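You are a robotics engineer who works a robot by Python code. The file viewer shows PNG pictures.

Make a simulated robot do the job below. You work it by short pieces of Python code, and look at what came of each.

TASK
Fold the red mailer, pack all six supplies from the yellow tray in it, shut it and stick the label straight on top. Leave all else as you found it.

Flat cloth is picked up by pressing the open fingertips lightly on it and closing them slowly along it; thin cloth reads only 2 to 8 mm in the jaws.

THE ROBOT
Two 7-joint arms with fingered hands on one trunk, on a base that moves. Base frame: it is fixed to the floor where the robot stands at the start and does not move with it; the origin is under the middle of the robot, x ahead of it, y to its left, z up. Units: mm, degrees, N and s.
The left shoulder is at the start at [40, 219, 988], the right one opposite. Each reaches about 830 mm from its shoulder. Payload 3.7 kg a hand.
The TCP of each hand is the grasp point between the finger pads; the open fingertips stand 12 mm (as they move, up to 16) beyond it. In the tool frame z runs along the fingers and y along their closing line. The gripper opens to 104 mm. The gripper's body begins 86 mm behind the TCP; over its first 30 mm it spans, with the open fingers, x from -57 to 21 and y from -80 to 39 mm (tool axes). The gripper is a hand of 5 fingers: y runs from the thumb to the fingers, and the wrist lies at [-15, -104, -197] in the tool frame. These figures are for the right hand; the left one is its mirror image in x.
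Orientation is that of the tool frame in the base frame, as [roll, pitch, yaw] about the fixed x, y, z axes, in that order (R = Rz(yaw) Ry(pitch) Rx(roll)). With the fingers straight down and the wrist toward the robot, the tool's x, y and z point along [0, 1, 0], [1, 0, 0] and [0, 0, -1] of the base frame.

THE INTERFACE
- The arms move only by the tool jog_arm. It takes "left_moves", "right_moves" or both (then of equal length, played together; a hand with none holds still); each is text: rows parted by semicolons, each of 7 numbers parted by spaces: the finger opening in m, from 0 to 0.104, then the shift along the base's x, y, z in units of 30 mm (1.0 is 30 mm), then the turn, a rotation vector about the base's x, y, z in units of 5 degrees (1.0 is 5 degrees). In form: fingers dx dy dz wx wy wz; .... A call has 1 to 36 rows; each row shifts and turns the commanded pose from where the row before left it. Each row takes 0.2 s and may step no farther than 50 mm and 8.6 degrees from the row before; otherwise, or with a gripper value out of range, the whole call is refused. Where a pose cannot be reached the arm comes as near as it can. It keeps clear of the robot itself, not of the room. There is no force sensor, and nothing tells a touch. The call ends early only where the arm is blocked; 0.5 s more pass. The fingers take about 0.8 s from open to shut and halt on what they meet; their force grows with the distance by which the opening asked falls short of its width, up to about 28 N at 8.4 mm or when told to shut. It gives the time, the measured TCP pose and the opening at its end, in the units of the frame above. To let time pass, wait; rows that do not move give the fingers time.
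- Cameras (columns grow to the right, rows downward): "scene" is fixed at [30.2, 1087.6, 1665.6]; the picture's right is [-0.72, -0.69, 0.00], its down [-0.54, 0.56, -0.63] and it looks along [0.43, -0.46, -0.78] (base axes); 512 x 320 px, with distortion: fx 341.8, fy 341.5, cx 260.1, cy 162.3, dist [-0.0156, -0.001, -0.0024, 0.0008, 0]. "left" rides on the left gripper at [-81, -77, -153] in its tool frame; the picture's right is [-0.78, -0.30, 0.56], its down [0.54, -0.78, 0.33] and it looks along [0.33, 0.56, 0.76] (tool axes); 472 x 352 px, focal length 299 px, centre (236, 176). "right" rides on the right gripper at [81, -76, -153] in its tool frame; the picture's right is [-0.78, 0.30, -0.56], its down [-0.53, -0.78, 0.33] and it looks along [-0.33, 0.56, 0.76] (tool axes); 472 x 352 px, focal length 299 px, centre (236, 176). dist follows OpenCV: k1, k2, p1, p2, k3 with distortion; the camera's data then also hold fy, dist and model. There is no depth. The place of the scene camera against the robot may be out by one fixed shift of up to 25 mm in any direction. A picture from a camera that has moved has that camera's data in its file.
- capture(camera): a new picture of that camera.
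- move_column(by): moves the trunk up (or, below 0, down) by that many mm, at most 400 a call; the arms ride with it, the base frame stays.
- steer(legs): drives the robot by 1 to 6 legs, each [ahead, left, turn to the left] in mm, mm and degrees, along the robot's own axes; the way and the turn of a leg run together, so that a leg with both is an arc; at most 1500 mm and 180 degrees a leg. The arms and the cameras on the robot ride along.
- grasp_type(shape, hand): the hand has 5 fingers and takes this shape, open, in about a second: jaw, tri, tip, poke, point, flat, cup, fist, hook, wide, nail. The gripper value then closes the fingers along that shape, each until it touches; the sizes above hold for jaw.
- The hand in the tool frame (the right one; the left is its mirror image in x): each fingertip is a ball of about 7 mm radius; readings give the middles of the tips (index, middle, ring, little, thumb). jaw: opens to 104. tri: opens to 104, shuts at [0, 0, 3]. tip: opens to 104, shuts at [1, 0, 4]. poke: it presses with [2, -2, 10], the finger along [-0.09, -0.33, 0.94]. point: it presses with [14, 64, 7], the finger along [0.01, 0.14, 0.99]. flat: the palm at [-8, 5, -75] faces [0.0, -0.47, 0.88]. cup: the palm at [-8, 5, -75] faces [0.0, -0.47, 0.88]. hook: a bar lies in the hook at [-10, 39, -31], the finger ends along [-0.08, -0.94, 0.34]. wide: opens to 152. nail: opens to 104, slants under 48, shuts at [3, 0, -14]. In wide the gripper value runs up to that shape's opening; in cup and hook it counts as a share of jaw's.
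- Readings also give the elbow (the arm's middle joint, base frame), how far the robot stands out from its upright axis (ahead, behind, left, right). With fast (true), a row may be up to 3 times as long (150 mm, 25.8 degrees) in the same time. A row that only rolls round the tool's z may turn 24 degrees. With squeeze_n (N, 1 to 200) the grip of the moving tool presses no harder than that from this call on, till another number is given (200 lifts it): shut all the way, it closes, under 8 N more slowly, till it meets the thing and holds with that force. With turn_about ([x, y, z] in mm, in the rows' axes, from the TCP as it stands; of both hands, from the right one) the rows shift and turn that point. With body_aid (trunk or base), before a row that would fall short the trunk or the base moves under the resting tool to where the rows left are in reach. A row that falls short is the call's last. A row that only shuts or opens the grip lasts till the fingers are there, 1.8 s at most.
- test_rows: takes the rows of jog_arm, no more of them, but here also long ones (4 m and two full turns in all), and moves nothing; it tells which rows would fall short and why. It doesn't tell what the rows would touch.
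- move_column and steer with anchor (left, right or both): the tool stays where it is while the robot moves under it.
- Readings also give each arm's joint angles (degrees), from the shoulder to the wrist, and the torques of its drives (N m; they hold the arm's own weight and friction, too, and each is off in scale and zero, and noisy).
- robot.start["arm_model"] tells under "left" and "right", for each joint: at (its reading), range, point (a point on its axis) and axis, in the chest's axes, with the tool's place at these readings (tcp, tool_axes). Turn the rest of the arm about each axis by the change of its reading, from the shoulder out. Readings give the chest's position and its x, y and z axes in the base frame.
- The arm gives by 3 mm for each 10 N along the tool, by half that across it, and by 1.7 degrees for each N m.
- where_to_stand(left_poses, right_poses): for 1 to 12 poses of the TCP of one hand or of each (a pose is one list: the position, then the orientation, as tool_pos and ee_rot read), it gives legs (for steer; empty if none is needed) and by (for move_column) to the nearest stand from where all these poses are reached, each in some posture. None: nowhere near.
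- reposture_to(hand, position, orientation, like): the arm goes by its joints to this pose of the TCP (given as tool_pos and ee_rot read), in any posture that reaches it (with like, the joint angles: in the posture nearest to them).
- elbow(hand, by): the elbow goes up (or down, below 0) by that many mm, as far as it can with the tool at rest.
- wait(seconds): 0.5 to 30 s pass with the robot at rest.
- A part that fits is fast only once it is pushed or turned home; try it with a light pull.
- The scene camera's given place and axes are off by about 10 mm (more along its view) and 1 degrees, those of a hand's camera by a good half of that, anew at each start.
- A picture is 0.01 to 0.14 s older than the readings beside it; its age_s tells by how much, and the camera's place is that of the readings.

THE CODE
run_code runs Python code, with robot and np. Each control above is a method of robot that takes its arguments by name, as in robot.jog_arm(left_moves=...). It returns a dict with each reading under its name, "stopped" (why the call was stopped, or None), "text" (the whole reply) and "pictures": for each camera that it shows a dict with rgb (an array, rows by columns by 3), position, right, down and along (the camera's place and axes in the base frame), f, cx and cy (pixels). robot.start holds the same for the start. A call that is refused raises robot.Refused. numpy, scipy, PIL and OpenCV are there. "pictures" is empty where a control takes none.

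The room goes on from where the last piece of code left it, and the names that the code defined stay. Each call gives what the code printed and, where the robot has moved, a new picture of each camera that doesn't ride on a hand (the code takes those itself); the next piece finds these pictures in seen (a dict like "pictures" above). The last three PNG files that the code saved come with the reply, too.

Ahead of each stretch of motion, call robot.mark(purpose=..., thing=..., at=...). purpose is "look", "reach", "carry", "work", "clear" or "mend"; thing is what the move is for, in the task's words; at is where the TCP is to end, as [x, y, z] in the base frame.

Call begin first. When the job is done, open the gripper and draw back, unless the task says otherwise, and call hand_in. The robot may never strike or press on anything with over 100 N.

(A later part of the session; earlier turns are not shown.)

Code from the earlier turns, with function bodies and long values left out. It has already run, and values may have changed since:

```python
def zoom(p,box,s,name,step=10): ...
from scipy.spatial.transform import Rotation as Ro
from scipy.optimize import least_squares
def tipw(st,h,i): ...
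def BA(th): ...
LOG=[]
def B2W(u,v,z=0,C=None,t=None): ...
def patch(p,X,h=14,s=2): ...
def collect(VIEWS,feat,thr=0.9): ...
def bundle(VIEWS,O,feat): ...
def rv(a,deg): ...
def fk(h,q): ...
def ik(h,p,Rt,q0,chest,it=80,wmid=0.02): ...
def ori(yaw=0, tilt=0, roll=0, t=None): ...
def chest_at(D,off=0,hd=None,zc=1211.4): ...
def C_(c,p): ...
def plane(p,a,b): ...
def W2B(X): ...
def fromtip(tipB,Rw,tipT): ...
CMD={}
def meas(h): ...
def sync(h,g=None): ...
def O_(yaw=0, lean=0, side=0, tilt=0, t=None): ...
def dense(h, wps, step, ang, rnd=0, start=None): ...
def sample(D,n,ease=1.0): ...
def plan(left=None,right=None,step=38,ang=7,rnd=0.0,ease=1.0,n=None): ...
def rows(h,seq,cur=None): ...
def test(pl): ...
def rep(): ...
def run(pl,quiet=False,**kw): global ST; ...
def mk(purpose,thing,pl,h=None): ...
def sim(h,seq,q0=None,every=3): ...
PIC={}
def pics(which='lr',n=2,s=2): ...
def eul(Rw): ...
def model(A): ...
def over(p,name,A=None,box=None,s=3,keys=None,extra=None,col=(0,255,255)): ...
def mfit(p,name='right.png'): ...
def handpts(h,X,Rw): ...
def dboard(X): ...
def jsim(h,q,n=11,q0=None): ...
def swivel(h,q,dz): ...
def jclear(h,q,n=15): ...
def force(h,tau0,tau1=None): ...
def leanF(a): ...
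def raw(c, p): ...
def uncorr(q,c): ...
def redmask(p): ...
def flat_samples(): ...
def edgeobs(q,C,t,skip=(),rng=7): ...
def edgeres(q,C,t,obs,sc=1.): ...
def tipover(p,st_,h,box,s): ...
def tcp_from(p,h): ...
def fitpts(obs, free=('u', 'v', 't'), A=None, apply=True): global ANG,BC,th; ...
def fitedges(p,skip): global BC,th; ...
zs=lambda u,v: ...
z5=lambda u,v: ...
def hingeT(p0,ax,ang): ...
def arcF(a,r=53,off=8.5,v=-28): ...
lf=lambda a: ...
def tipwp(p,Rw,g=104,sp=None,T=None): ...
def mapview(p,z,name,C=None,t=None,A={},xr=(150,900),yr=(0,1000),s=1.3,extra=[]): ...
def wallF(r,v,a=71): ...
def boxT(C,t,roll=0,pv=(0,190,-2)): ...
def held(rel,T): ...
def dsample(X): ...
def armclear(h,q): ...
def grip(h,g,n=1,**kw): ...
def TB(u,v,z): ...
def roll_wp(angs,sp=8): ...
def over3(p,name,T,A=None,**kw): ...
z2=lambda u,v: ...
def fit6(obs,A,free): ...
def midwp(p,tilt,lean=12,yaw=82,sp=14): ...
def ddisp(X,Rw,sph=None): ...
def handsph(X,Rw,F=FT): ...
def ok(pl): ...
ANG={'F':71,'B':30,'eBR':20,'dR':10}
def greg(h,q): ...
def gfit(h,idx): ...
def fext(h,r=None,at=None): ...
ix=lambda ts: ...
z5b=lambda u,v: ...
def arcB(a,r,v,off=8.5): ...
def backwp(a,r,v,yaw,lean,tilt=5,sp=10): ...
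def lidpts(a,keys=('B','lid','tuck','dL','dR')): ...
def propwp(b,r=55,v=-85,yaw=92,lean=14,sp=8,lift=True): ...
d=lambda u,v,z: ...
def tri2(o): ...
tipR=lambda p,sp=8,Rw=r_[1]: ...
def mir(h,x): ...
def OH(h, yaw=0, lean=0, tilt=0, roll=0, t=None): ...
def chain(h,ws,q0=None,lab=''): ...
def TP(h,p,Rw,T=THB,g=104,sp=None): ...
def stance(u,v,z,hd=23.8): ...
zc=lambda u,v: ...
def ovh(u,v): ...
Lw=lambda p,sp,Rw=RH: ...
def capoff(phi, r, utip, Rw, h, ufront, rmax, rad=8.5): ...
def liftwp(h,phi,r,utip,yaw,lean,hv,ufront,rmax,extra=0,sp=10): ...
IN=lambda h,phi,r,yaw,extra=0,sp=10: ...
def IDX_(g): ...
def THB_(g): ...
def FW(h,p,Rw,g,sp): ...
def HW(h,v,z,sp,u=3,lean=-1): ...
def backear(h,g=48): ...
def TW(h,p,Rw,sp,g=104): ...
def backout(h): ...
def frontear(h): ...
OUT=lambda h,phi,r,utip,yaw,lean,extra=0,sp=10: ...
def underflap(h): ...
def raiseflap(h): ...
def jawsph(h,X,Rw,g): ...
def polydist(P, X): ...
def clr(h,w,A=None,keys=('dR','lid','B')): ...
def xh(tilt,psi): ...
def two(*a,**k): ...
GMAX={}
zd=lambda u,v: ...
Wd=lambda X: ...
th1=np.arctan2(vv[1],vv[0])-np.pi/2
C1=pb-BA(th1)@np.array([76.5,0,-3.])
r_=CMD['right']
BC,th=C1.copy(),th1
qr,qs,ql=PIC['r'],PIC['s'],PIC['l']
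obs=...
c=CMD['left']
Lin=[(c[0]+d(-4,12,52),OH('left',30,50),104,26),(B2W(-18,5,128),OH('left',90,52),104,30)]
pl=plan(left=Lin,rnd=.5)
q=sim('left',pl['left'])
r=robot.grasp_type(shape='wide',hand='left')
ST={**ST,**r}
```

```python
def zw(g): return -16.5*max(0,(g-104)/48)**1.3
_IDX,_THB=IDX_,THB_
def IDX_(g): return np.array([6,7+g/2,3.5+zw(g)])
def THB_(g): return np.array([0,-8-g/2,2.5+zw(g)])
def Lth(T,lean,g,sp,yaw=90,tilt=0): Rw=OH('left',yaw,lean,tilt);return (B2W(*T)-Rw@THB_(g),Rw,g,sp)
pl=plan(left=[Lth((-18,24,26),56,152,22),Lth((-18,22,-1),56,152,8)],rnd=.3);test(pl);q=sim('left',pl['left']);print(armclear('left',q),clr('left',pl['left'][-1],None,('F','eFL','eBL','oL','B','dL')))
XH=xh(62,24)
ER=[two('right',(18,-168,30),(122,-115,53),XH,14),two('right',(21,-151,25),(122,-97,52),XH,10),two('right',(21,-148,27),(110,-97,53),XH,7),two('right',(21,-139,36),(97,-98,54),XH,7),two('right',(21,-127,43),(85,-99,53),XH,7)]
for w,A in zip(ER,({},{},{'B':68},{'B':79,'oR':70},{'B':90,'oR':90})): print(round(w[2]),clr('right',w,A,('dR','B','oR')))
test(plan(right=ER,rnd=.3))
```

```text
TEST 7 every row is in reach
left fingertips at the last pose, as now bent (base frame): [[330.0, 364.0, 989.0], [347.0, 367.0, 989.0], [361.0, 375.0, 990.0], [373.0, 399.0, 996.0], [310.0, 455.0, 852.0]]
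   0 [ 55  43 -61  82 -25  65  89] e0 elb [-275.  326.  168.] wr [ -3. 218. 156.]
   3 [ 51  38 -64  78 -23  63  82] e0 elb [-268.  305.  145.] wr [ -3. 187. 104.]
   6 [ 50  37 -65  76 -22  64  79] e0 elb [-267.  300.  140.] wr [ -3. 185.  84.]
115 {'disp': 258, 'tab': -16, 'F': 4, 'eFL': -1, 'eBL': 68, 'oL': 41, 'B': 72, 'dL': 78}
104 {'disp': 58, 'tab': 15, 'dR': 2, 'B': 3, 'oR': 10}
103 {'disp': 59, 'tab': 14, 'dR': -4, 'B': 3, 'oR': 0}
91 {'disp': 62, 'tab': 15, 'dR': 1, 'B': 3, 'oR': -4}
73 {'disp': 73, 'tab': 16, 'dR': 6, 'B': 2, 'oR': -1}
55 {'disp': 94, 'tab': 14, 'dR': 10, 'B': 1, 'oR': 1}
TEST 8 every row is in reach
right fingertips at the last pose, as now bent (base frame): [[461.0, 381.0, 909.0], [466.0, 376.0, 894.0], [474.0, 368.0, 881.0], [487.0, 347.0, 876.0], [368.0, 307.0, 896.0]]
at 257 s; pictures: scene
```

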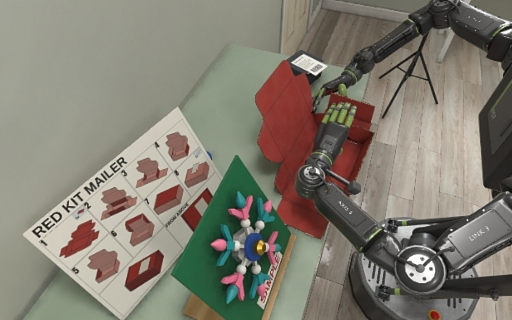

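```python
def Lth(T,lean,g,sp,yaw=103,rl=5): Rw=rv(BA(th)[:,1],rl)@OH('left',yaw,lean);return (B2W(*T)-Rw@THB_(g),Rw,g,sp)
TL=(-14,22,-1)
pl=plan(left=[Lth((-14,24,26),56,152,22),Lth(TL,56,152,8)],rnd=.3);q=sim('left',pl['left'],every=9);w=pl['left'][-1];print(armclear('left',q),clr('left',w,None,('F','eFL','eBL','oL','B','dL')),W2B(w[0]+w[1]@mir('left',IDX_(152))).round())
ok(pl);mk('reach','base of the red mailer',pl);run(pl);print(fext('left'))
pl=plan(right=ER[:2],rnd=.3);ok(pl);mk('reach','back corner of the red mailer',pl);run(pl,quiet=True)
pl=plan(right=ER[2:],rnd=.3);ok(pl);mk('work','back wall and right side wall',pl);run(pl);print(fext('left'),fext('right'));pics('lrs')
```

```text
0 [ 56  41 -62  79 -25  68  90] e0 elb [-267.  321.  170.] wr [  7. 217. 156.]
   6 [ 58  29 -73  59 -18  82  81] e0 elb [-225.  266.  156.] wr [ 45. 178.  80.]
109 {'disp': 259, 'tab': -16, 'F': 32, 'eFL': 21, 'eBL': 24, 'oL': 36, 'B': 37, 'dL': 39} [-29. -68. 139.]
t 259.1
left wide tcpB [-21.5 -32.9  67.4] err [0.3 2.2 5.7] [ 0.8 -0.3  0.1] w 151.3 idx [-28.7 -66.1 144.9] thb [-15.9  23.6   8.6] q [ 55  28 -64  61 -26  83  86] elb [-233.  264.  142.]
right jaw tcpB [  62.1 -160.6   48.1] err [-2.4  2.   1.7] [ 0.  -0.  -0.2] w 100.2 idx [ 113.4 -131.8   56.2] thb [   7.2 -182.9   41.6] q [  86   51 -118   89   19   24  125] elb [-154. -538.  279.]
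[-1.51771293  1.4717393  11.38550241]
t 262.1
left wide tcpB [-20.5 -33.4  67.8] err [1.3 1.7 6.1] [1.1 0.1 0.2] w 151.3 idx [-27.1 -67.  145.2] thb [-12.9  28.    7. ] q [ 55  28 -64  61 -26  82  86] elb [-231.  267.  142.]
right jaw tcpB [  53.9 -121.2   48. ] err [-1.  -4.6  1.3] [-0.4  0.1 -0.1] w 34.5 idx [  79.4 -104.    53.2] thb [  44.7 -125.    44.1] q [  81   49 -112   94   24   14  122] elb [-150. -530.  260.]
[-3.81164269  2.59753977 13.24075651] [ 5.16592737 -3.99142459 -1.13241591]
at 262 s; pictures: scene, left.png, right.png, scene.png
```

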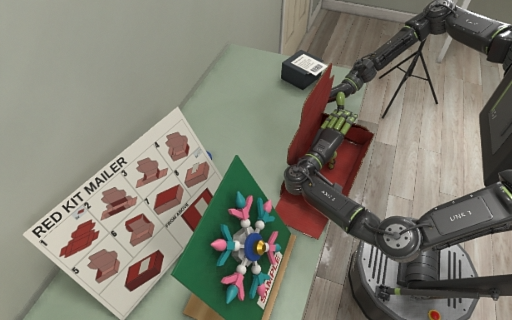

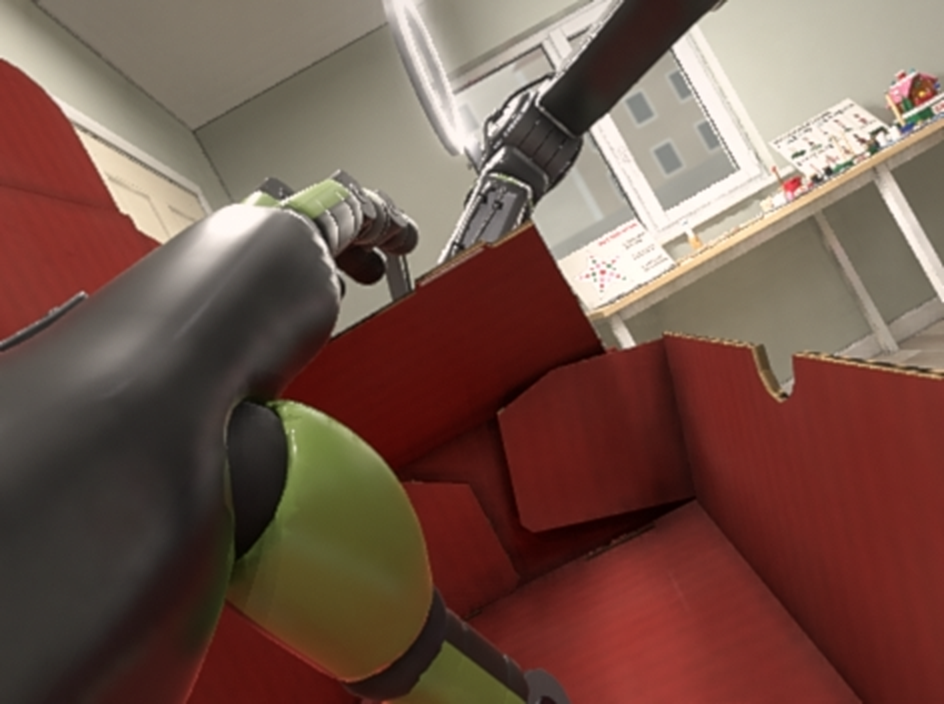

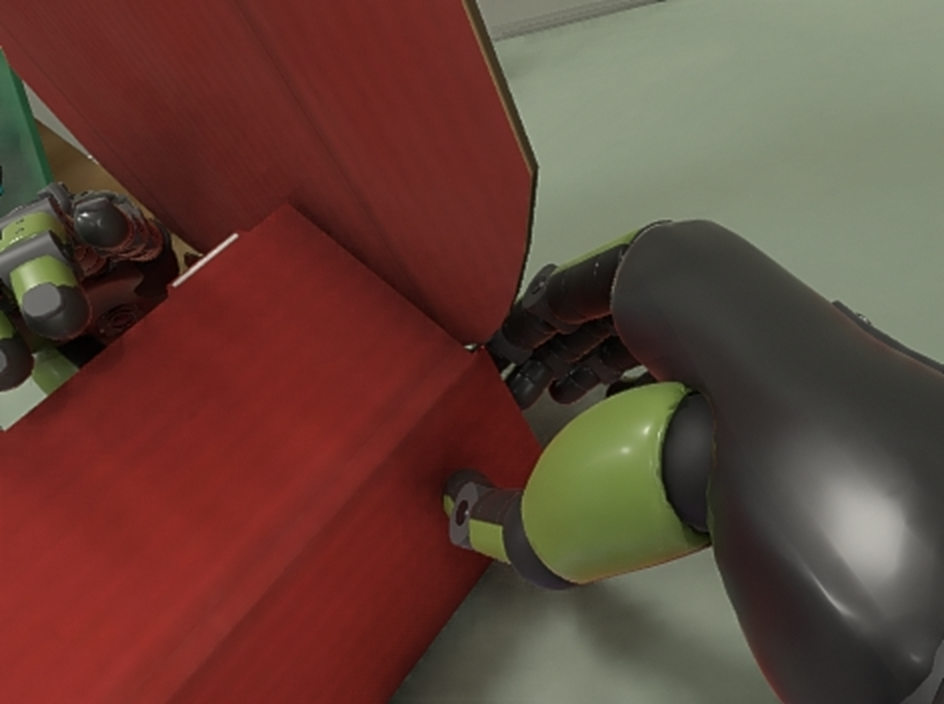

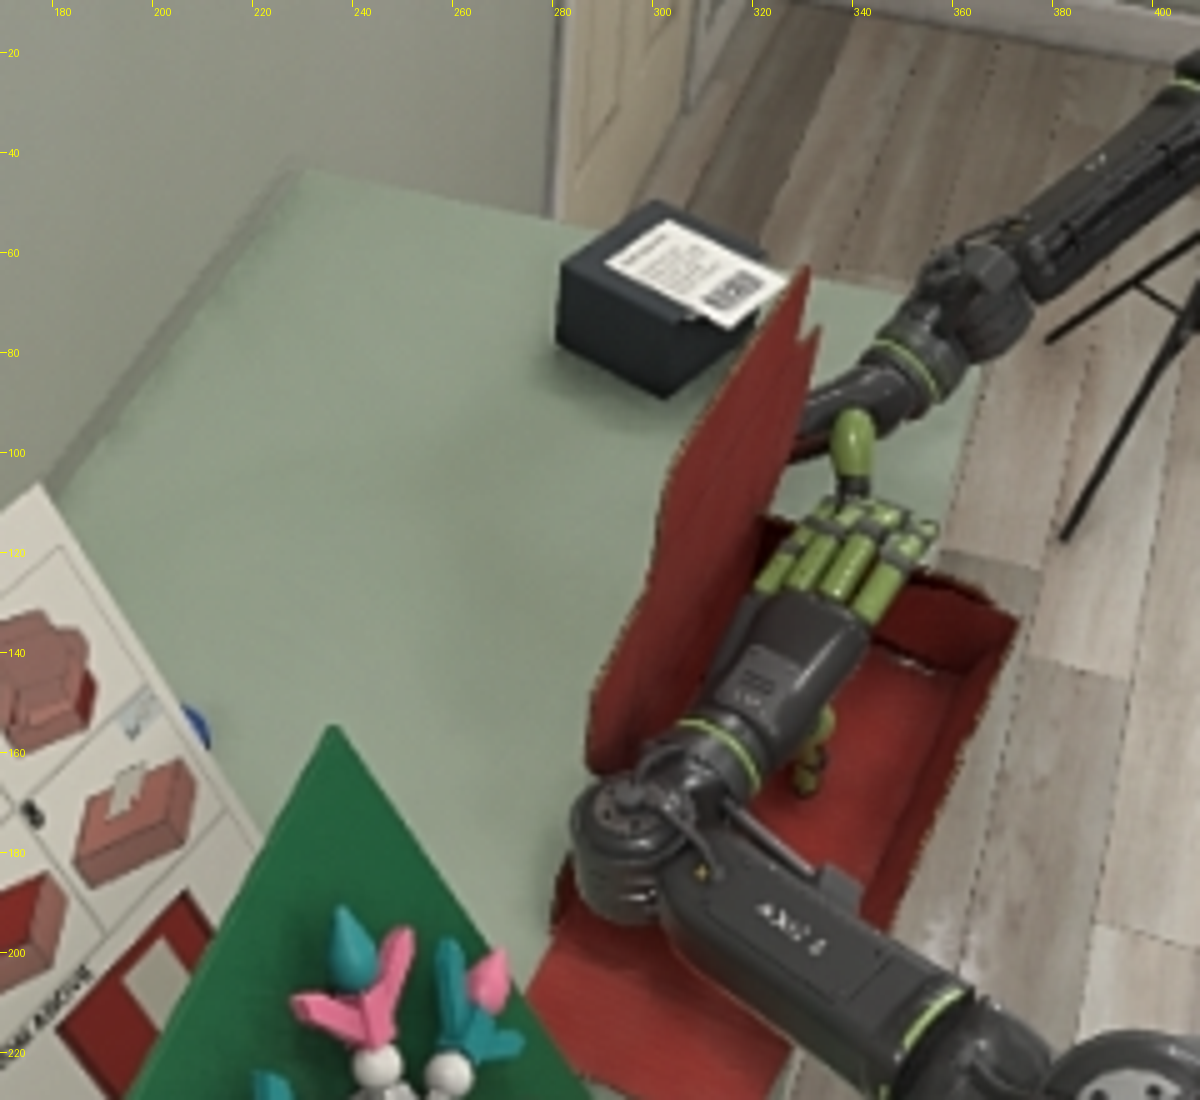

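```python
qr,qs,ql=PIC['r'],PIC['s'],PIC['l']
obs=[(ql,('iR',1),z2(531,224)),(ql,('F',1),z2(665,335)),(ql,('base',0),z2(696,500)),(ql,('eFR',2),z2(531,532)),(ql,('eFR',4),z2(556,370)),(ql,('eBR',2),z2(519,586)),(ql,('eBR',3),z2(466,485)),(qr,('iR',10),z2(286,203)),(qr,('oR',2),z2(484,347)),(qs,('F',1),zs(1018,622)),(qs,('tuck',2),zs(806,266)),(qs,('eFL',2),zs(808,1028)),(ql,('F',4),z2(781,402))]
fitpts(obs[:-2]+obs[-1:],free=('u','v','t','B','F','oR','iR','eBR','eFR'),A={**ANG,'B':90,'oR':90});over(ql,'a.png',s=2);rep()
M=model(ANG);print(M['eBR'].round(),M['eFR'].round(),M['iR'][[0,1]].round())
```

```text
{'u': np.float64(-0.6), 'v': np.float64(5.0), 't': np.float64(-0.5), 'B': np.float64(90.5), 'F': np.float64(71.5), 'oR': np.float64(84.9), 'iR': np.float64(21.4), 'eBR': np.float64(95.7), 'eFR': np.float64(105.5)} res [ 0.  -0.5 -0.9  0.3 -1.  -1.1 -3.   0.6  0.5  0.1  0.1 -0.7 -0.8  0.5
  0.5  0.3 -0.8  1.8  1.6  0.2  4.4 -0.5  0.5  0.5]
pose [332.  442.7 853.6] 15.8
left wide tcpB [-19.5 -38.6  67.8] err [1.3 1.7 6.1] [1.1 0.1 0.2] w 151.3 idx [-25.9 -72.2 145.2] thb [-12.4  22.9   7. ] q [ 55  28 -64  61 -26  82  86] elb [-233.  261.  142.]
right jaw tcpB [  55.6 -125.7   48. ] err [-1.  -4.6  1.3] [-0.4  0.1 -0.1] w 34.5 idx [  80.9 -108.4   53.2] thb [  46.3 -129.7   44.1] q [  81   49 -112   94   24   14  122] elb [-145. -536.  260.]
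[[  76. -112.    3.]
 [   6. -105.    2.]
 [   3. -105.    5.]
 [   3. -105.   52.]
 [  28. -107.   65.]
 [  76. -112.   68.]] [[ -78. -112.    2.]
 [ -14.  -93.   23.]
 [ -12.  -92.   27.]
 [ -27.  -92.   72.]
 [ -53.  -99.   76.]
 [ -98. -112.   63.]] [[ -74. -120.   75.]
 [ -71.  -74.  127.]]
at 262 s; pictures: a.png
```

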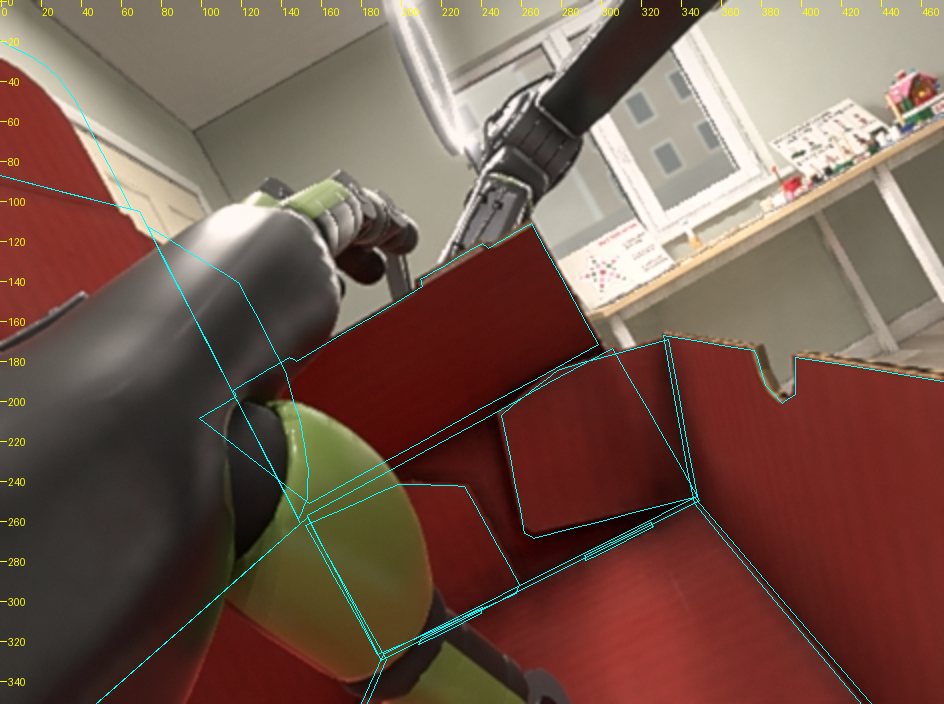

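```python
c=CMD['left'];TLw=c[0]+c[1]@THB_(152);R56=c[1].copy()
def Lpiv(v,z,sp=8):
    def mkp(x):
        Rw=Ro.from_rotvec(R56[:,0]*np.radians(x[0])).as_matrix()@R56;return TLw-Rw@THB_(x[1]),Rw
    def res(x):
        p,Rw=mkp(x);I=W2B(p+Rw@mir('left',IDX_(x[1])))+[0,2,6];return I[1:]-[v,z]
    x=least_squares(res,[0,140.]).x;p,Rw=mkp(x);return (p,Rw,min(152,x[1]),sp)
print([round(Lpiv(*p)[2]) for p in((-78,122),(-71,101),(-66,83),(-64,69))])
pl=plan(left=[Lpiv(-78,128,8),Lpiv(-73,108,8)]);ok(pl);mk('work','inner wall of the right side',pl);run(pl,squeeze_n=6);print(fext('left'),fext('right'));pics('lr')
```

```text
[138, 118, 102, 91]
t 263.5
left wide tcpB [-19.1 -30.9  55.3] err [0.9 0.8 6.3] [1.1 0.1 0.2] w 145.7 idx [-28.1 -74.5 118.2] thb [-15.8  23.5   7.4] q [ 58  30 -67  63 -32  81  89] elb [-229.  267.  162.]
right jaw tcpB [  54.3 -122.5   47.7] err [-2.3 -1.3  1. ] [-0.1  0.3 -0.5] w 36.1 idx [  75.1 -108.4   51.4] thb [  31.7 -129.6   44.4] q [  80   49 -111   94   24   14  121] elb [-146. -537.  259.]
[-1.57163832  1.94456316 14.00450224] [ 4.32722925 -1.52830595 -0.771896  ]
at 264 s; pictures: scene, left.png, right.png
```

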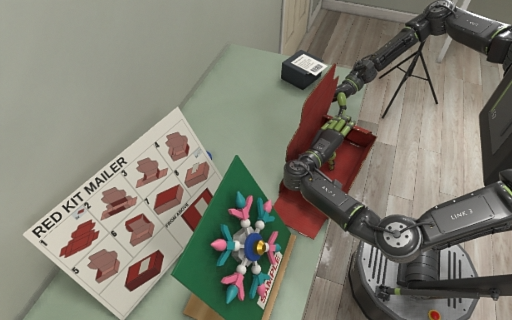

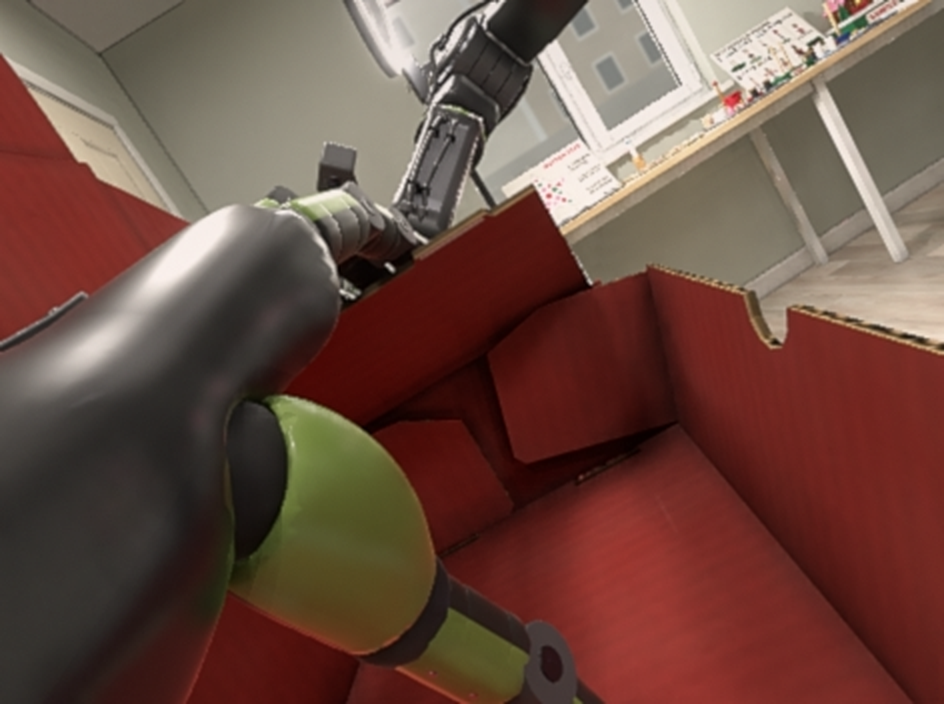

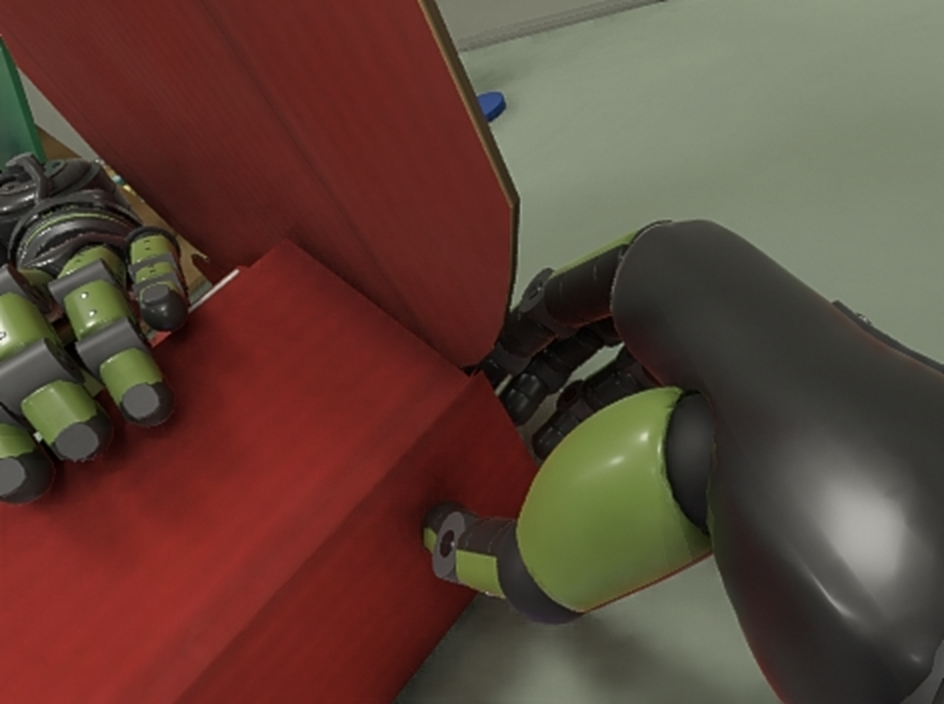

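```python
pl=plan(left=[Lpiv(-70,96,7),Lpiv(-66,83,7)]);ok(pl);mk('work','inner wall of the right side',pl);run(pl,squeeze_n=14);print(CMD['left'][2],fext('left'),fext('right'));pics('lr')
```

```text
t 264.9
left wide tcpB [-20.  -24.1  48.8] err [-0.8  0.5  8.6] [ 0.8 -0.1  0.1] w 137.3 idx [-31.9 -73.5 104.6] thb [-15.2  27.3   8.1] q [ 60  31 -69  65 -35  80  90] elb [-230.  270.  169.]
right jaw tcpB [  53.9 -122.4   48.8] err [-2.7 -1.3  2.1] [-0.1  0.3 -0.4] w 34.3 idx [  76.2 -107.7   54.2] thb [  31.3 -129.3   43.5] q [  81   49 -111   94   24   14  121] elb [-142. -537.  258.]
101.5662006739295 [-1.75993006  2.09508682 18.2633596 ] [ 3.64885042 -3.54477624 -0.13448585]
at 265 s; pictures: scene, left.png, right.png
```

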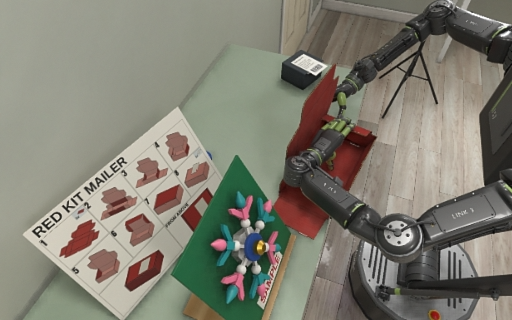

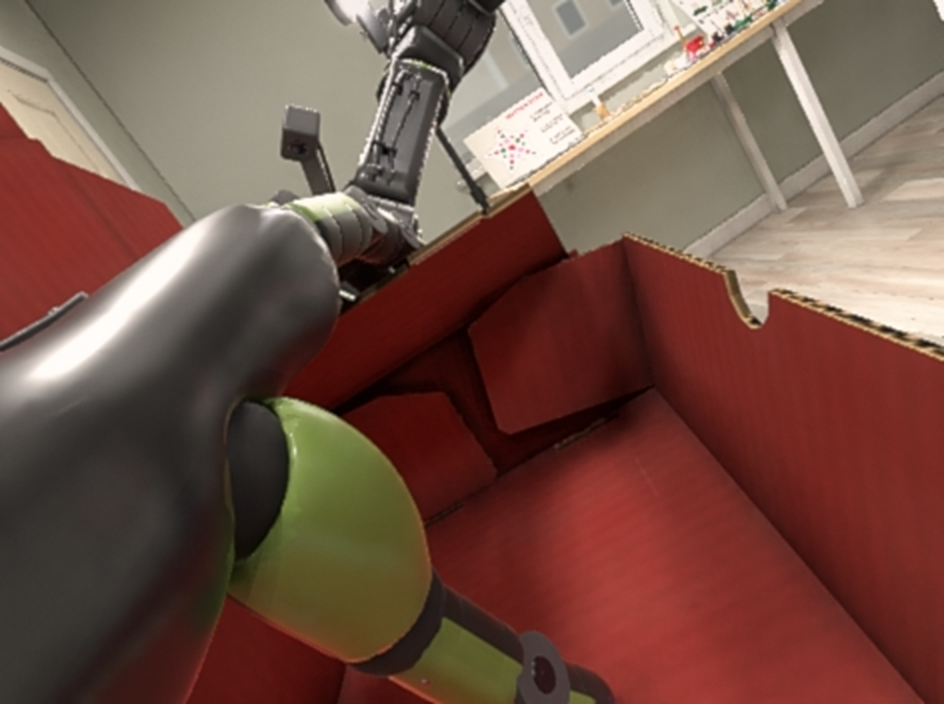

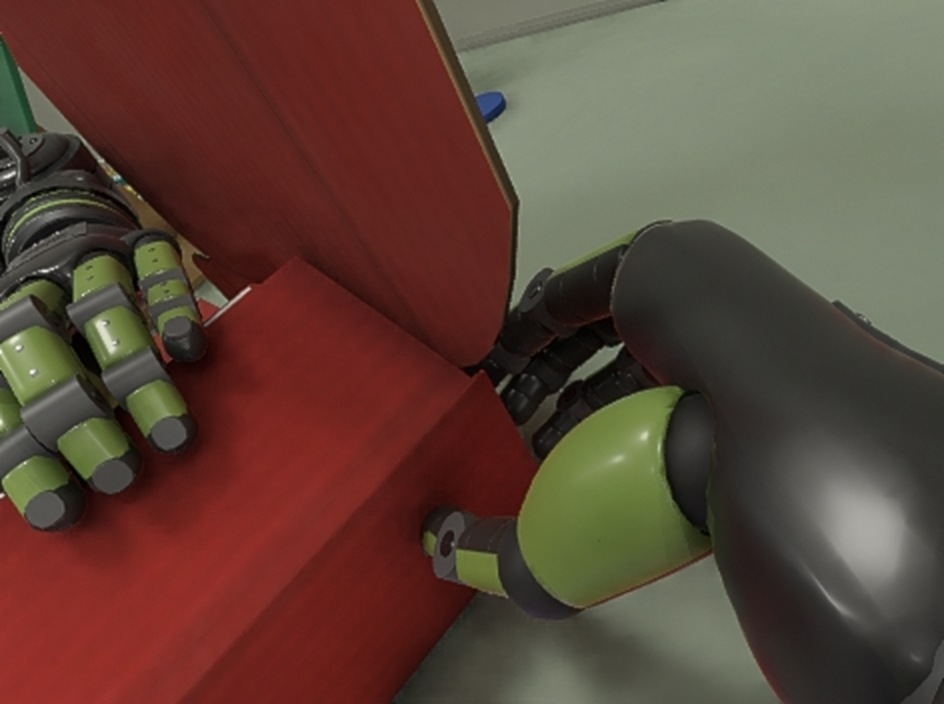

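```python
print(np.round(ST['left_fingertips']),np.round(ST['right_fingertips']))
c=CMD['left'];run({'left':[(c[0],c[1],c[2])]*3});print(np.round(ST['left_fingertips']),fext('left'),fext('right'));print(LOG[-1]['text'][:1500])
```

```text
[[ -6.  75.  -8.]
 [ 11.  77.  -8.]
 [ 27.  73.  -7.]
 [ 42.  70. -29.]
 [ -3. -66.  -3.]] [[  6.  26.   4.]
 [-11.  25.   3.]
 [-29.  19.   0.]
 [-43.  20. -13.]
 [ -3. -24.   3.]]
t 266.0
left wide tcpB [-17.6 -22.2  47.8] err [1.6 2.5 7.6] [ 1.3 -0.3 -0. ] w 126.5 idx [-29.8 -69.5  96.7] thb [-14.6  27.1   7.7] q [ 61  31 -69  64 -36  80  90] elb [-228.  271.  170.]
right jaw tcpB [  52.9 -121.3   48.8] err [-3.7 -0.2  2.1] [-0.1  0.3 -0.4] w 34.3 idx [  75.2 -106.5   54.2] thb [  30.3 -128.2   43.5] q [  80   49 -111   94   24   14  121] elb [-142. -537.  258.]
[[ -6.  69.  -5.]
 [ 11.  71.  -3.]
 [ 28.  70.  -6.]
 [ 43.  67. -28.]
 [ -4. -64.  -1.]] [ 0.02121911  5.94944584 17.43199126] [ 3.71991778 -1.3829245  -0.6209614 ]
clock: 266.0
left_tool_pos: [321.1, 416.6, 901.4]
left_ee_rot: [139.0, 4.9, 3.3]
left_grip_width: 126.5
left_shape: wide
left_fingertips: [[-5.8, 68.7, -4.6], [11.4, 71.2, -3.2], [27.5, 70.1, -6.0], [42.9, 67.4, -28.3], [-4.3, -63.5, -1.3]]
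left_joint angles: [60.7, 30.6, -69.2, 64.5, -35.6, 80.0, 90.4]
left_joint torques: [6.18, 0.74, -0.99, 1.48, -1.61, -0.61, -0.36]
left_elbow: [38.7, 641.2, 1023.2]
right_tool_pos: [415.9, 340.4, 902.4]
right_ee_rot: [171.6, -61.8, 133.9]
right_grip_width: 34.3
right_shape: jaw
right_fingertips: [[5.9, 26.4, 3.6], [-11.4, 24.9, 3.1], [-28.7, 19.3, 0.0], [-42.9, 20.1, -12.6], [-2.6, -23.9, 3.1]]
right_joint angles: [80.5, 49.0, -111.0, 94.3, 23.8, 13.8, 121.1]
right_joint torques: [17.05, 0.37, 5.53, 3.96, 0.28, 1.13, -0.07]
right_elbow: [341.6, -112.7, 1111.6]
left joints allow a turn about the tool's z of: [270.0, -70.0]
trunk travel left (down, up): [-392.0, 79.0]
robot x, y, heading: [-76.8, 188.4, 23.8]
stands out: [597.0, 349.0, 439.0, 522.0]
chest position: [-75.4, 191.2, 1154.4]
chest axes: [[0.9139, 0.4059, -0.0012], [-0.4059, 0.9139, 0.0006], [0.0014, 0.0, 1.0]]
at 266 s; pictures: scene
```

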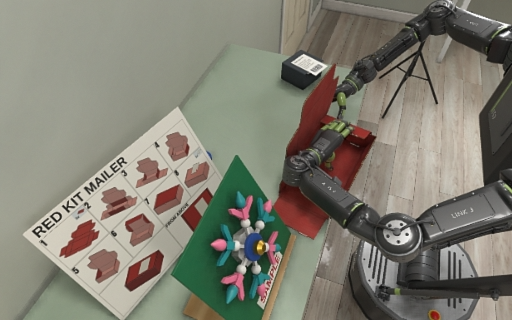

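```python
def Lrot(deg,g,sp=6,dz=0):
    c=CMD['left'];T=c[0]+c[1]@np.array(ST['left_fingertips'][4]);Q=Ro.from_rotvec(-BA(th)[:,0]*np.radians(-deg)).as_matrix()
    return (T+Q@(c[0]-T)+[0,0,dz],Q@c[1],g,sp)
w=Lrot(7,112);print(W2B(w[0]+w[1]@np.array(ST['left_fingertips'][0])).round(),W2B(CMD['left'][0]+CMD['left'][1]@np.array(ST['left_fingertips'][0])).round())
pl=plan(left=[w],ang=2);mk('work','inner wall of the right side',pl);run(pl);print(np.round(ST['left_fingertips']),fext('left'),fext('right'));pics('lr')
```

```text
[-31. -81.  78.] [-31. -71.  90.]
t 267.3
left wide tcpB [-18.7 -25.   44.9] err [ 0.5  4.3 10.9] [-0.2 -0.1 -0.1] w 123.9 idx [-31.  -77.6  87.5] thb [-14.7  28.4  10. ] q [ 63  31 -72  67 -39  77  94] elb [-221.  272.  179.]
right jaw tcpB [  52.7 -121.2   48.9] err [-3.9 -0.   2.2] [-0.1  0.3 -0.4] w 34.3 idx [  75.  -106.4   54.3] thb [  29.4 -127.7   45.3] q [  80   49 -111   94   24   14  121] elb [-142. -537.  258.]
[[ -6.  68.  -3.]
 [ 11.  71.  -3.]
 [ 28.  70.  -6.]
 [ 43.  67. -28.]
 [ -3. -64.  -2.]] [-0.15925731  5.63413704 19.69543693] [ 3.58581287 -1.79855766 -0.37650442]
at 267 s; pictures: scene, left.png, right.png
```

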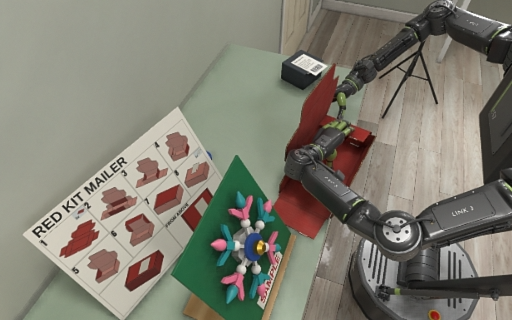

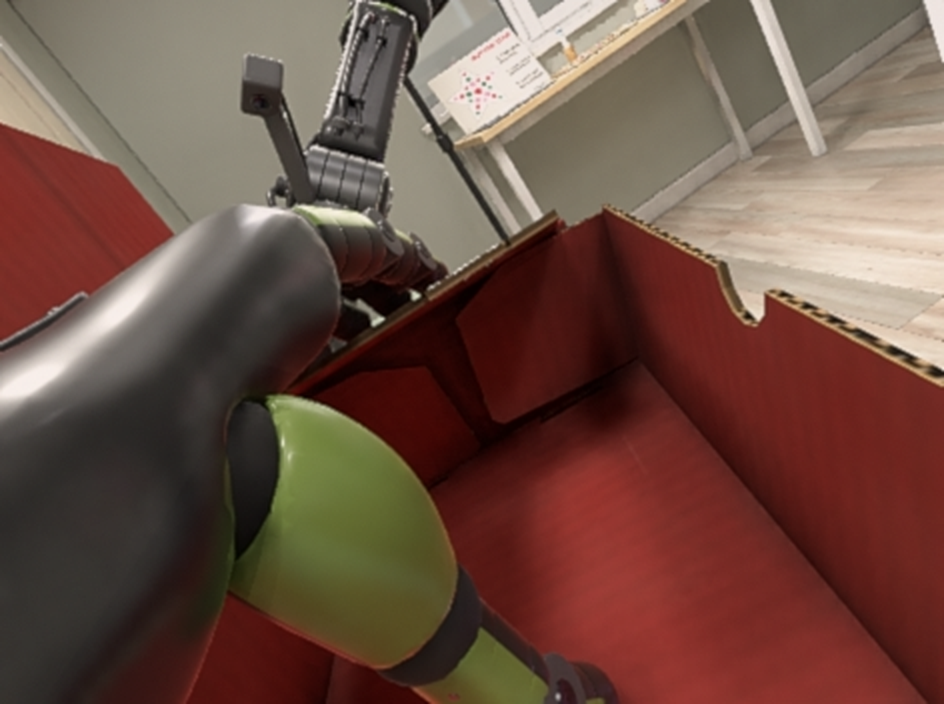

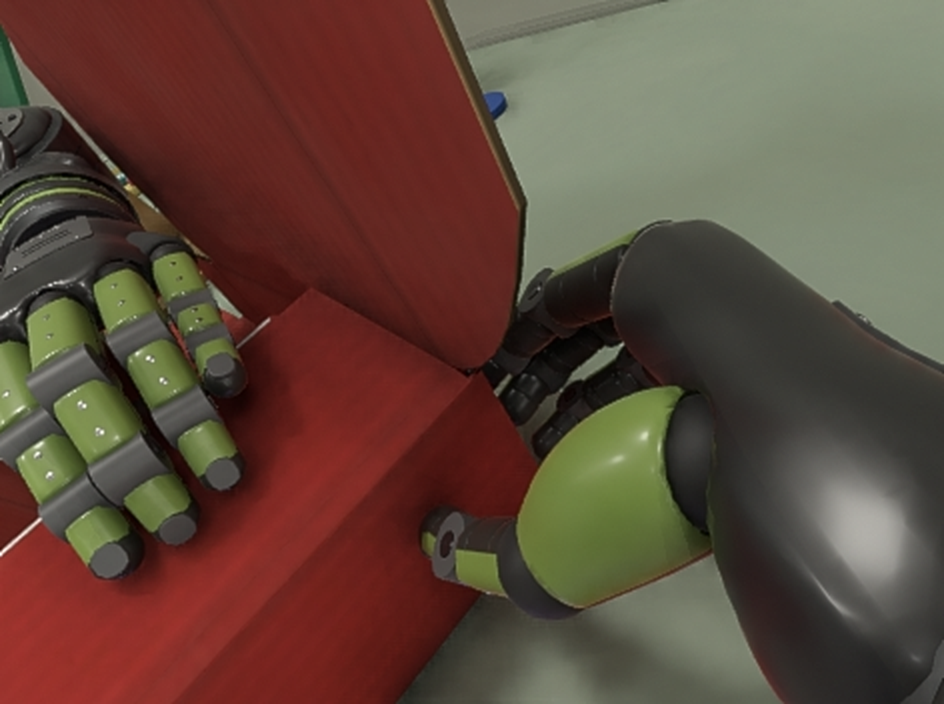

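```python
qr,qs,ql=PIC['r'],PIC['s'],PIC['l']
obs=[(ql,('iR',1),z2(556,215)),(ql,('F',1),z2(604,208)),(ql,('base',0),z2(638,360)),(ql,('eFR',2),z2(497,422)),(ql,('eFR',3),z2(456,320)),(ql,('eBR',2),z2(481,446)),(ql,('eBR',3),z2(425,367)),(qr,('iR',10),z2(312,287)),(qr,('oR',2),z2(481,371)),(ql,('F',4),z2(752,325)),(ql,('slR1',1),z2(543,420))]
fitpts(obs,free=('u','v','t','B','F','oR','iR','eBR','eFR'),A={**ANG,'sR':42,'iR':42,'F':80});over(ql,'a.png',s=2);rep()
M=model(ANG);print(M['eBR'].round(),M['eFR'].round(),M['iR'][[0,1]].round())
```

```text
{'u': np.float64(-4.1), 'v': np.float64(1.1), 't': np.float64(-2.6), 'B': np.float64(90.2), 'F': np.float64(74.3), 'oR': np.float64(86.7), 'iR': np.float64(36.7), 'eBR': np.float64(90.3), 'eFR': np.float64(108.0)} res [-0.2 -1.3  0.4  0.7  0.4 -0.7 -1.9  0.9  0.9 -0.7  0.9 -0.1 -0.3  0.
  1.7  2.5 -1.3 -0.6 -0.7 -0.2 -0.   3.1]
pose [327.7 442.7 853.6] 13.18
left wide tcpB [-13.4 -26.8  44.9] err [ 0.3  4.3 10.9] [-0.2 -0.1 -0.1] w 123.9 idx [-23.3 -79.9  87.5] thb [-11.9  26.8  10. ] q [ 63  31 -72  67 -39  77  94] elb [-229.  261.  179.]
right jaw tcpB [  62.3 -119.6   48.9] err [-3.9 -0.2  2.2] [-0.1  0.3 -0.4] w 34.3 idx [  84.  -103.8   54.3] thb [  39.4 -127.1   45.3] q [  80   49 -111   94   24   14  121] elb [-113. -544.  258.]
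[[  76. -112.    3.]
 [   6. -112.    3.]
 [   3. -112.    6.]
 [   3. -112.   52.]
 [  28. -112.   65.]
 [  76. -112.   68.]] [[ -77. -112.    2.]
 [ -13.  -90.   20.]
 [ -11.  -89.   24.]
 [ -24.  -89.   69.]
 [ -50.  -97.   74.]
 [ -95. -112.   64.]] [[ -74. -117.   74.]
 [ -71.  -50.   91.]]
at 267 s; pictures: a.png
```

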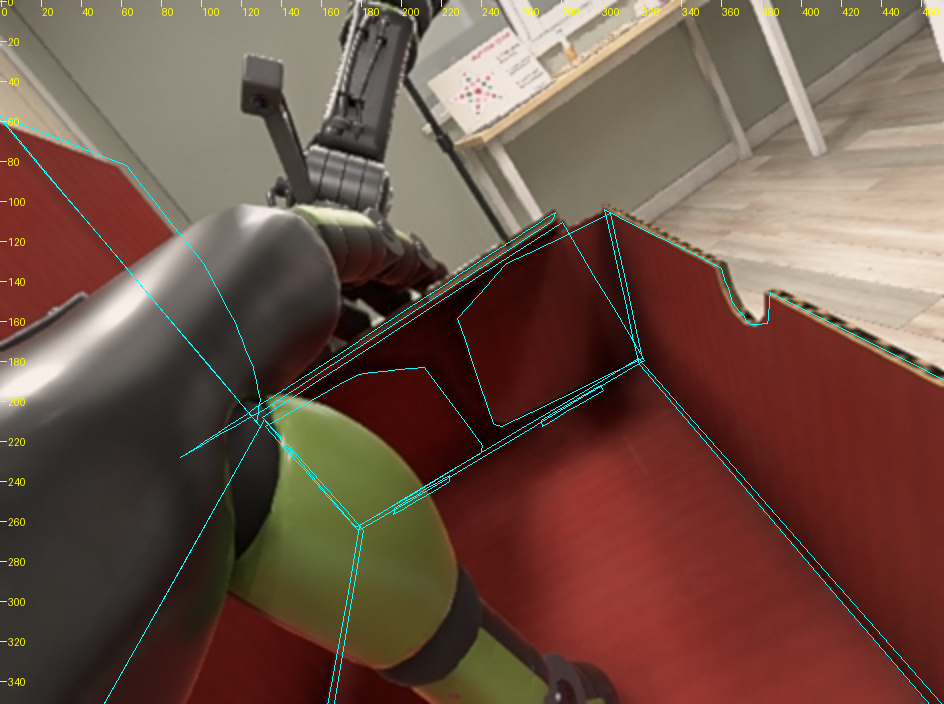

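```python
w=Lrot(8,108)
pl=plan(left=[w],ang=2);mk('work','inner wall of the right side',pl);run(pl);print(np.round(ST['left_fingertips']),fext('left'),fext('right'));pics('lr')
```

```text
t 269.0
left wide tcpB [-11.8 -33.3  37.3] err [ 1.8  2.1 11.1] [-1.1 -0.3  0.2] w 124.5 idx [-22.9 -90.2  71.3] thb [-8.3 21.9  8.8] q [ 66  31 -75  70 -44  74 100] elb [-224.  261.  194.]
right jaw tcpB [  64.6 -122.3   48. ] err [-1.6 -3.   1.3] [-0.1  0.2 -0.2] w 34.8 idx [  86.1 -106.5   53.4] thb [  40.3 -131.7   42.9] q [  81   49 -112   94   24   14  121] elb [-113. -541.  261.]
[[ -7.  67.  -2.]
 [ 11.  72.  -4.]
 [ 27.  71.  -6.]
 [ 43.  67. -28.]
 [ -1. -62.  -1.]] [ 0.1908645   6.59948003 21.66217034] [ 3.22813684 -3.80761796  0.47654553]
at 269 s; pictures: scene, left.png, right.png
```

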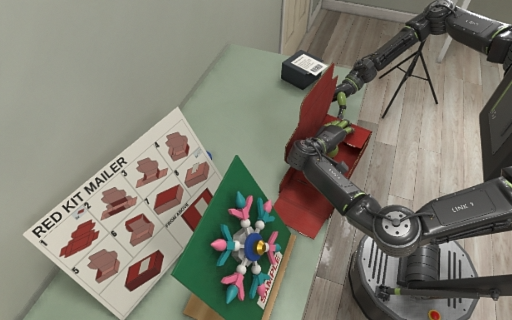

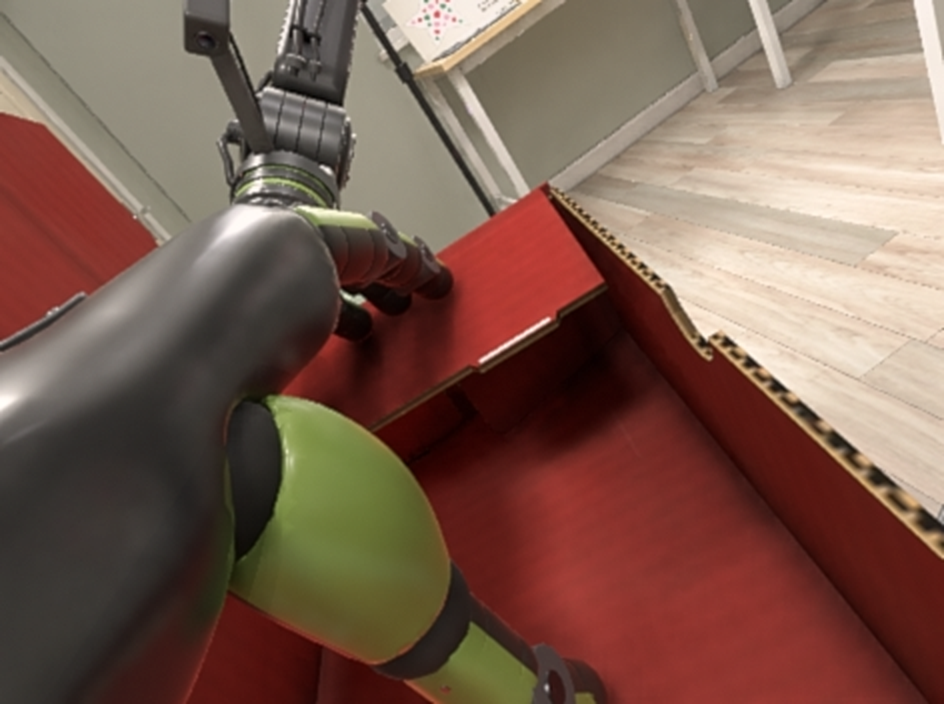

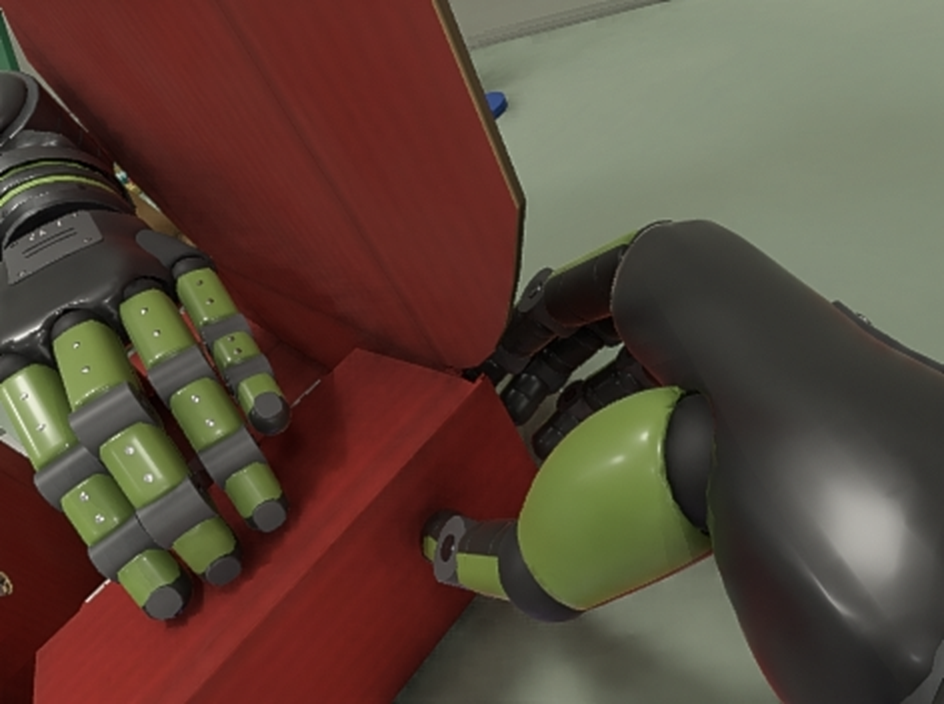

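```python
qr,qs,ql=PIC['r'],PIC['s'],PIC['l']
obs=[(ql,('iR',1),z2(606,287)),(ql,('F',1),z2(549,185)),(ql,('base',0),z2(622,330)),(ql,('eFR',2),z2(503,432)),(qr,('iR',10),z2(356,349)),(qr,('iR',1),z2(37,653)),(qr,('oR',2),z2(483,375)),(ql,('F',4),z2(709,357))]
fitpts(obs,free=('u','v','t','F','oR','iR','eFR'),A={**ANG,'sR':57,'iR':57,'F':85});over(ql,'a.png',s=2);rep()
print([W2B(tipw(ST,'left',i)).round(1) for i in range(5)]);M=model(ANG);print(M['iR'][[0,1]].round())
def Lrig(I,lean,yaw,g,sp,tip=None):
    Rw=OH('left',yaw,lean);return (B2W(*I)-Rw@np.array(ST['left_fingertips'][0] if tip is None else tip),Rw,g,sp)
c=CMD['left'];print('cmd idx',W2B(c[0]+c[1]@np.array(ST['left_fingertips'][0])).round(1),'cmd thb',W2B(c[0]+c[1]@np.array(ST['left_fingertips'][4])).round(1),np.degrees(Ro.from_matrix(OH('left',90,30).T@c[1]).as_rotvec()).round())
```

```text
{'u': np.float64(2.8), 'v': np.float64(-1.4), 't': np.float64(-1.6), 'F': np.float64(86.4), 'oR': np.float64(86.9), 'iR': np.float64(46.8), 'eFR': np.float64(115.6)} res [-0.3 -0.9  6.1  1.5  3.4 -2.2 -0.7  2.4  2.7  0.1  0.3 -0.1 -1.5 -0.6
 -0.4 -0.9]
pose [330.7 442.  853.6] 11.54
left wide tcpB [-13.7 -32.3  37.3] err [ 1.8  2.2 11.1] [-1.1 -0.4  0.2] w 124.5 idx [-23.1 -89.5  71.3] thb [-11.8  22.9   8.8] q [ 66  31 -75  70 -44  74 100] elb [-235.  255.  194.]
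right jaw tcpB [  65.2 -119.2   48. ] err [-1.6 -3.   1.3] [-0.2  0.2 -0.2] w 34.8 idx [  86.3 -102.7   53.4] thb [  41.2 -129.3   42.9] q [  81   49 -112   94   24   14  121] elb [-101. -543.  261.]
[array([-23.1, -89.5,  71.3]), array([ -5.6, -94.7,  73.9]), array([ 10.6, -95.4,  72.6]), array([ 30.3, -83.4,  88.7]), array([-11.8,  22.9,   8.8])]
[[ -74. -116.   72.]
 [ -71.  -48.   60.]]
cmd idx [-24.8 -92.3  59.2] cmd thb [-13.5  21.3  -1.2] [  3. -10.   2.]
at 269 s; pictures: a.png
```

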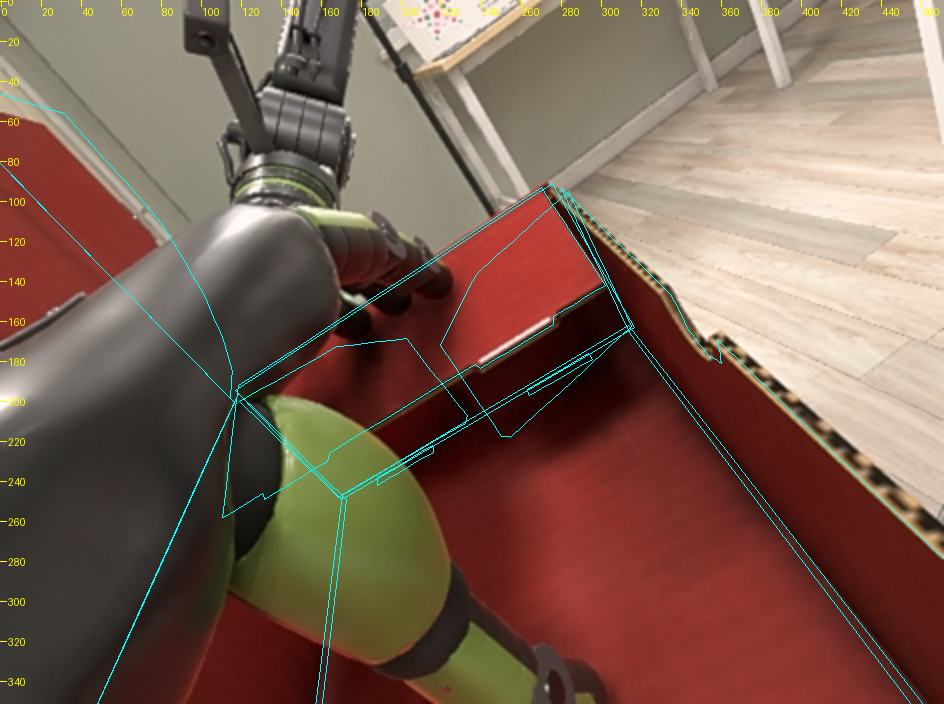

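```python
pl=plan(left=[Lrig((-22,-88,62),22,98,126,5),Lrig((-16,-78,54),18,95,126,6),Lrig((-12,-76,43),14,93,126,6)],rnd=.3,ang=3);ok(pl)
mk('work','inner wall of the right side',pl);run(pl);print(np.round(ST['left_fingertips']),fext('left'),fext('right'));pics('lrs')
```

```text
t 271.1
left wide tcpB [ -5.7 -17.3  40. ] err [-4.  -5.3 14.8] [-4.  -0.5 -1.8] w 132.5 idx [-18.6 -84.8  68.7] thb [ 0.3 51.7 23.2] q [ 70  34 -78  79 -53  67 102] elb [-241.  278.  212.]
right jaw tcpB [  63.3 -118.    48.2] err [-3.5 -1.8  1.5] [-0.1  0.1 -0.3] w 34.6 idx [  84.2 -100.9   53.6] thb [  39.6 -127.    43.3] q [  80   49 -111   94   24   14  121] elb [ -99. -543.  259.]
[[ -7.  74.  -6.]
 [  8.  80.  -6.]
 [ 28.  72.  -6.]
 [ 43.  66. -27.]
 [  0. -71.  -5.]] [-10.31822532  -5.05332867  27.8761918 ] [ 4.17097476 -0.80903439 -0.98935377]
at 271 s; pictures: scene, left.png, right.png, scene.png
```

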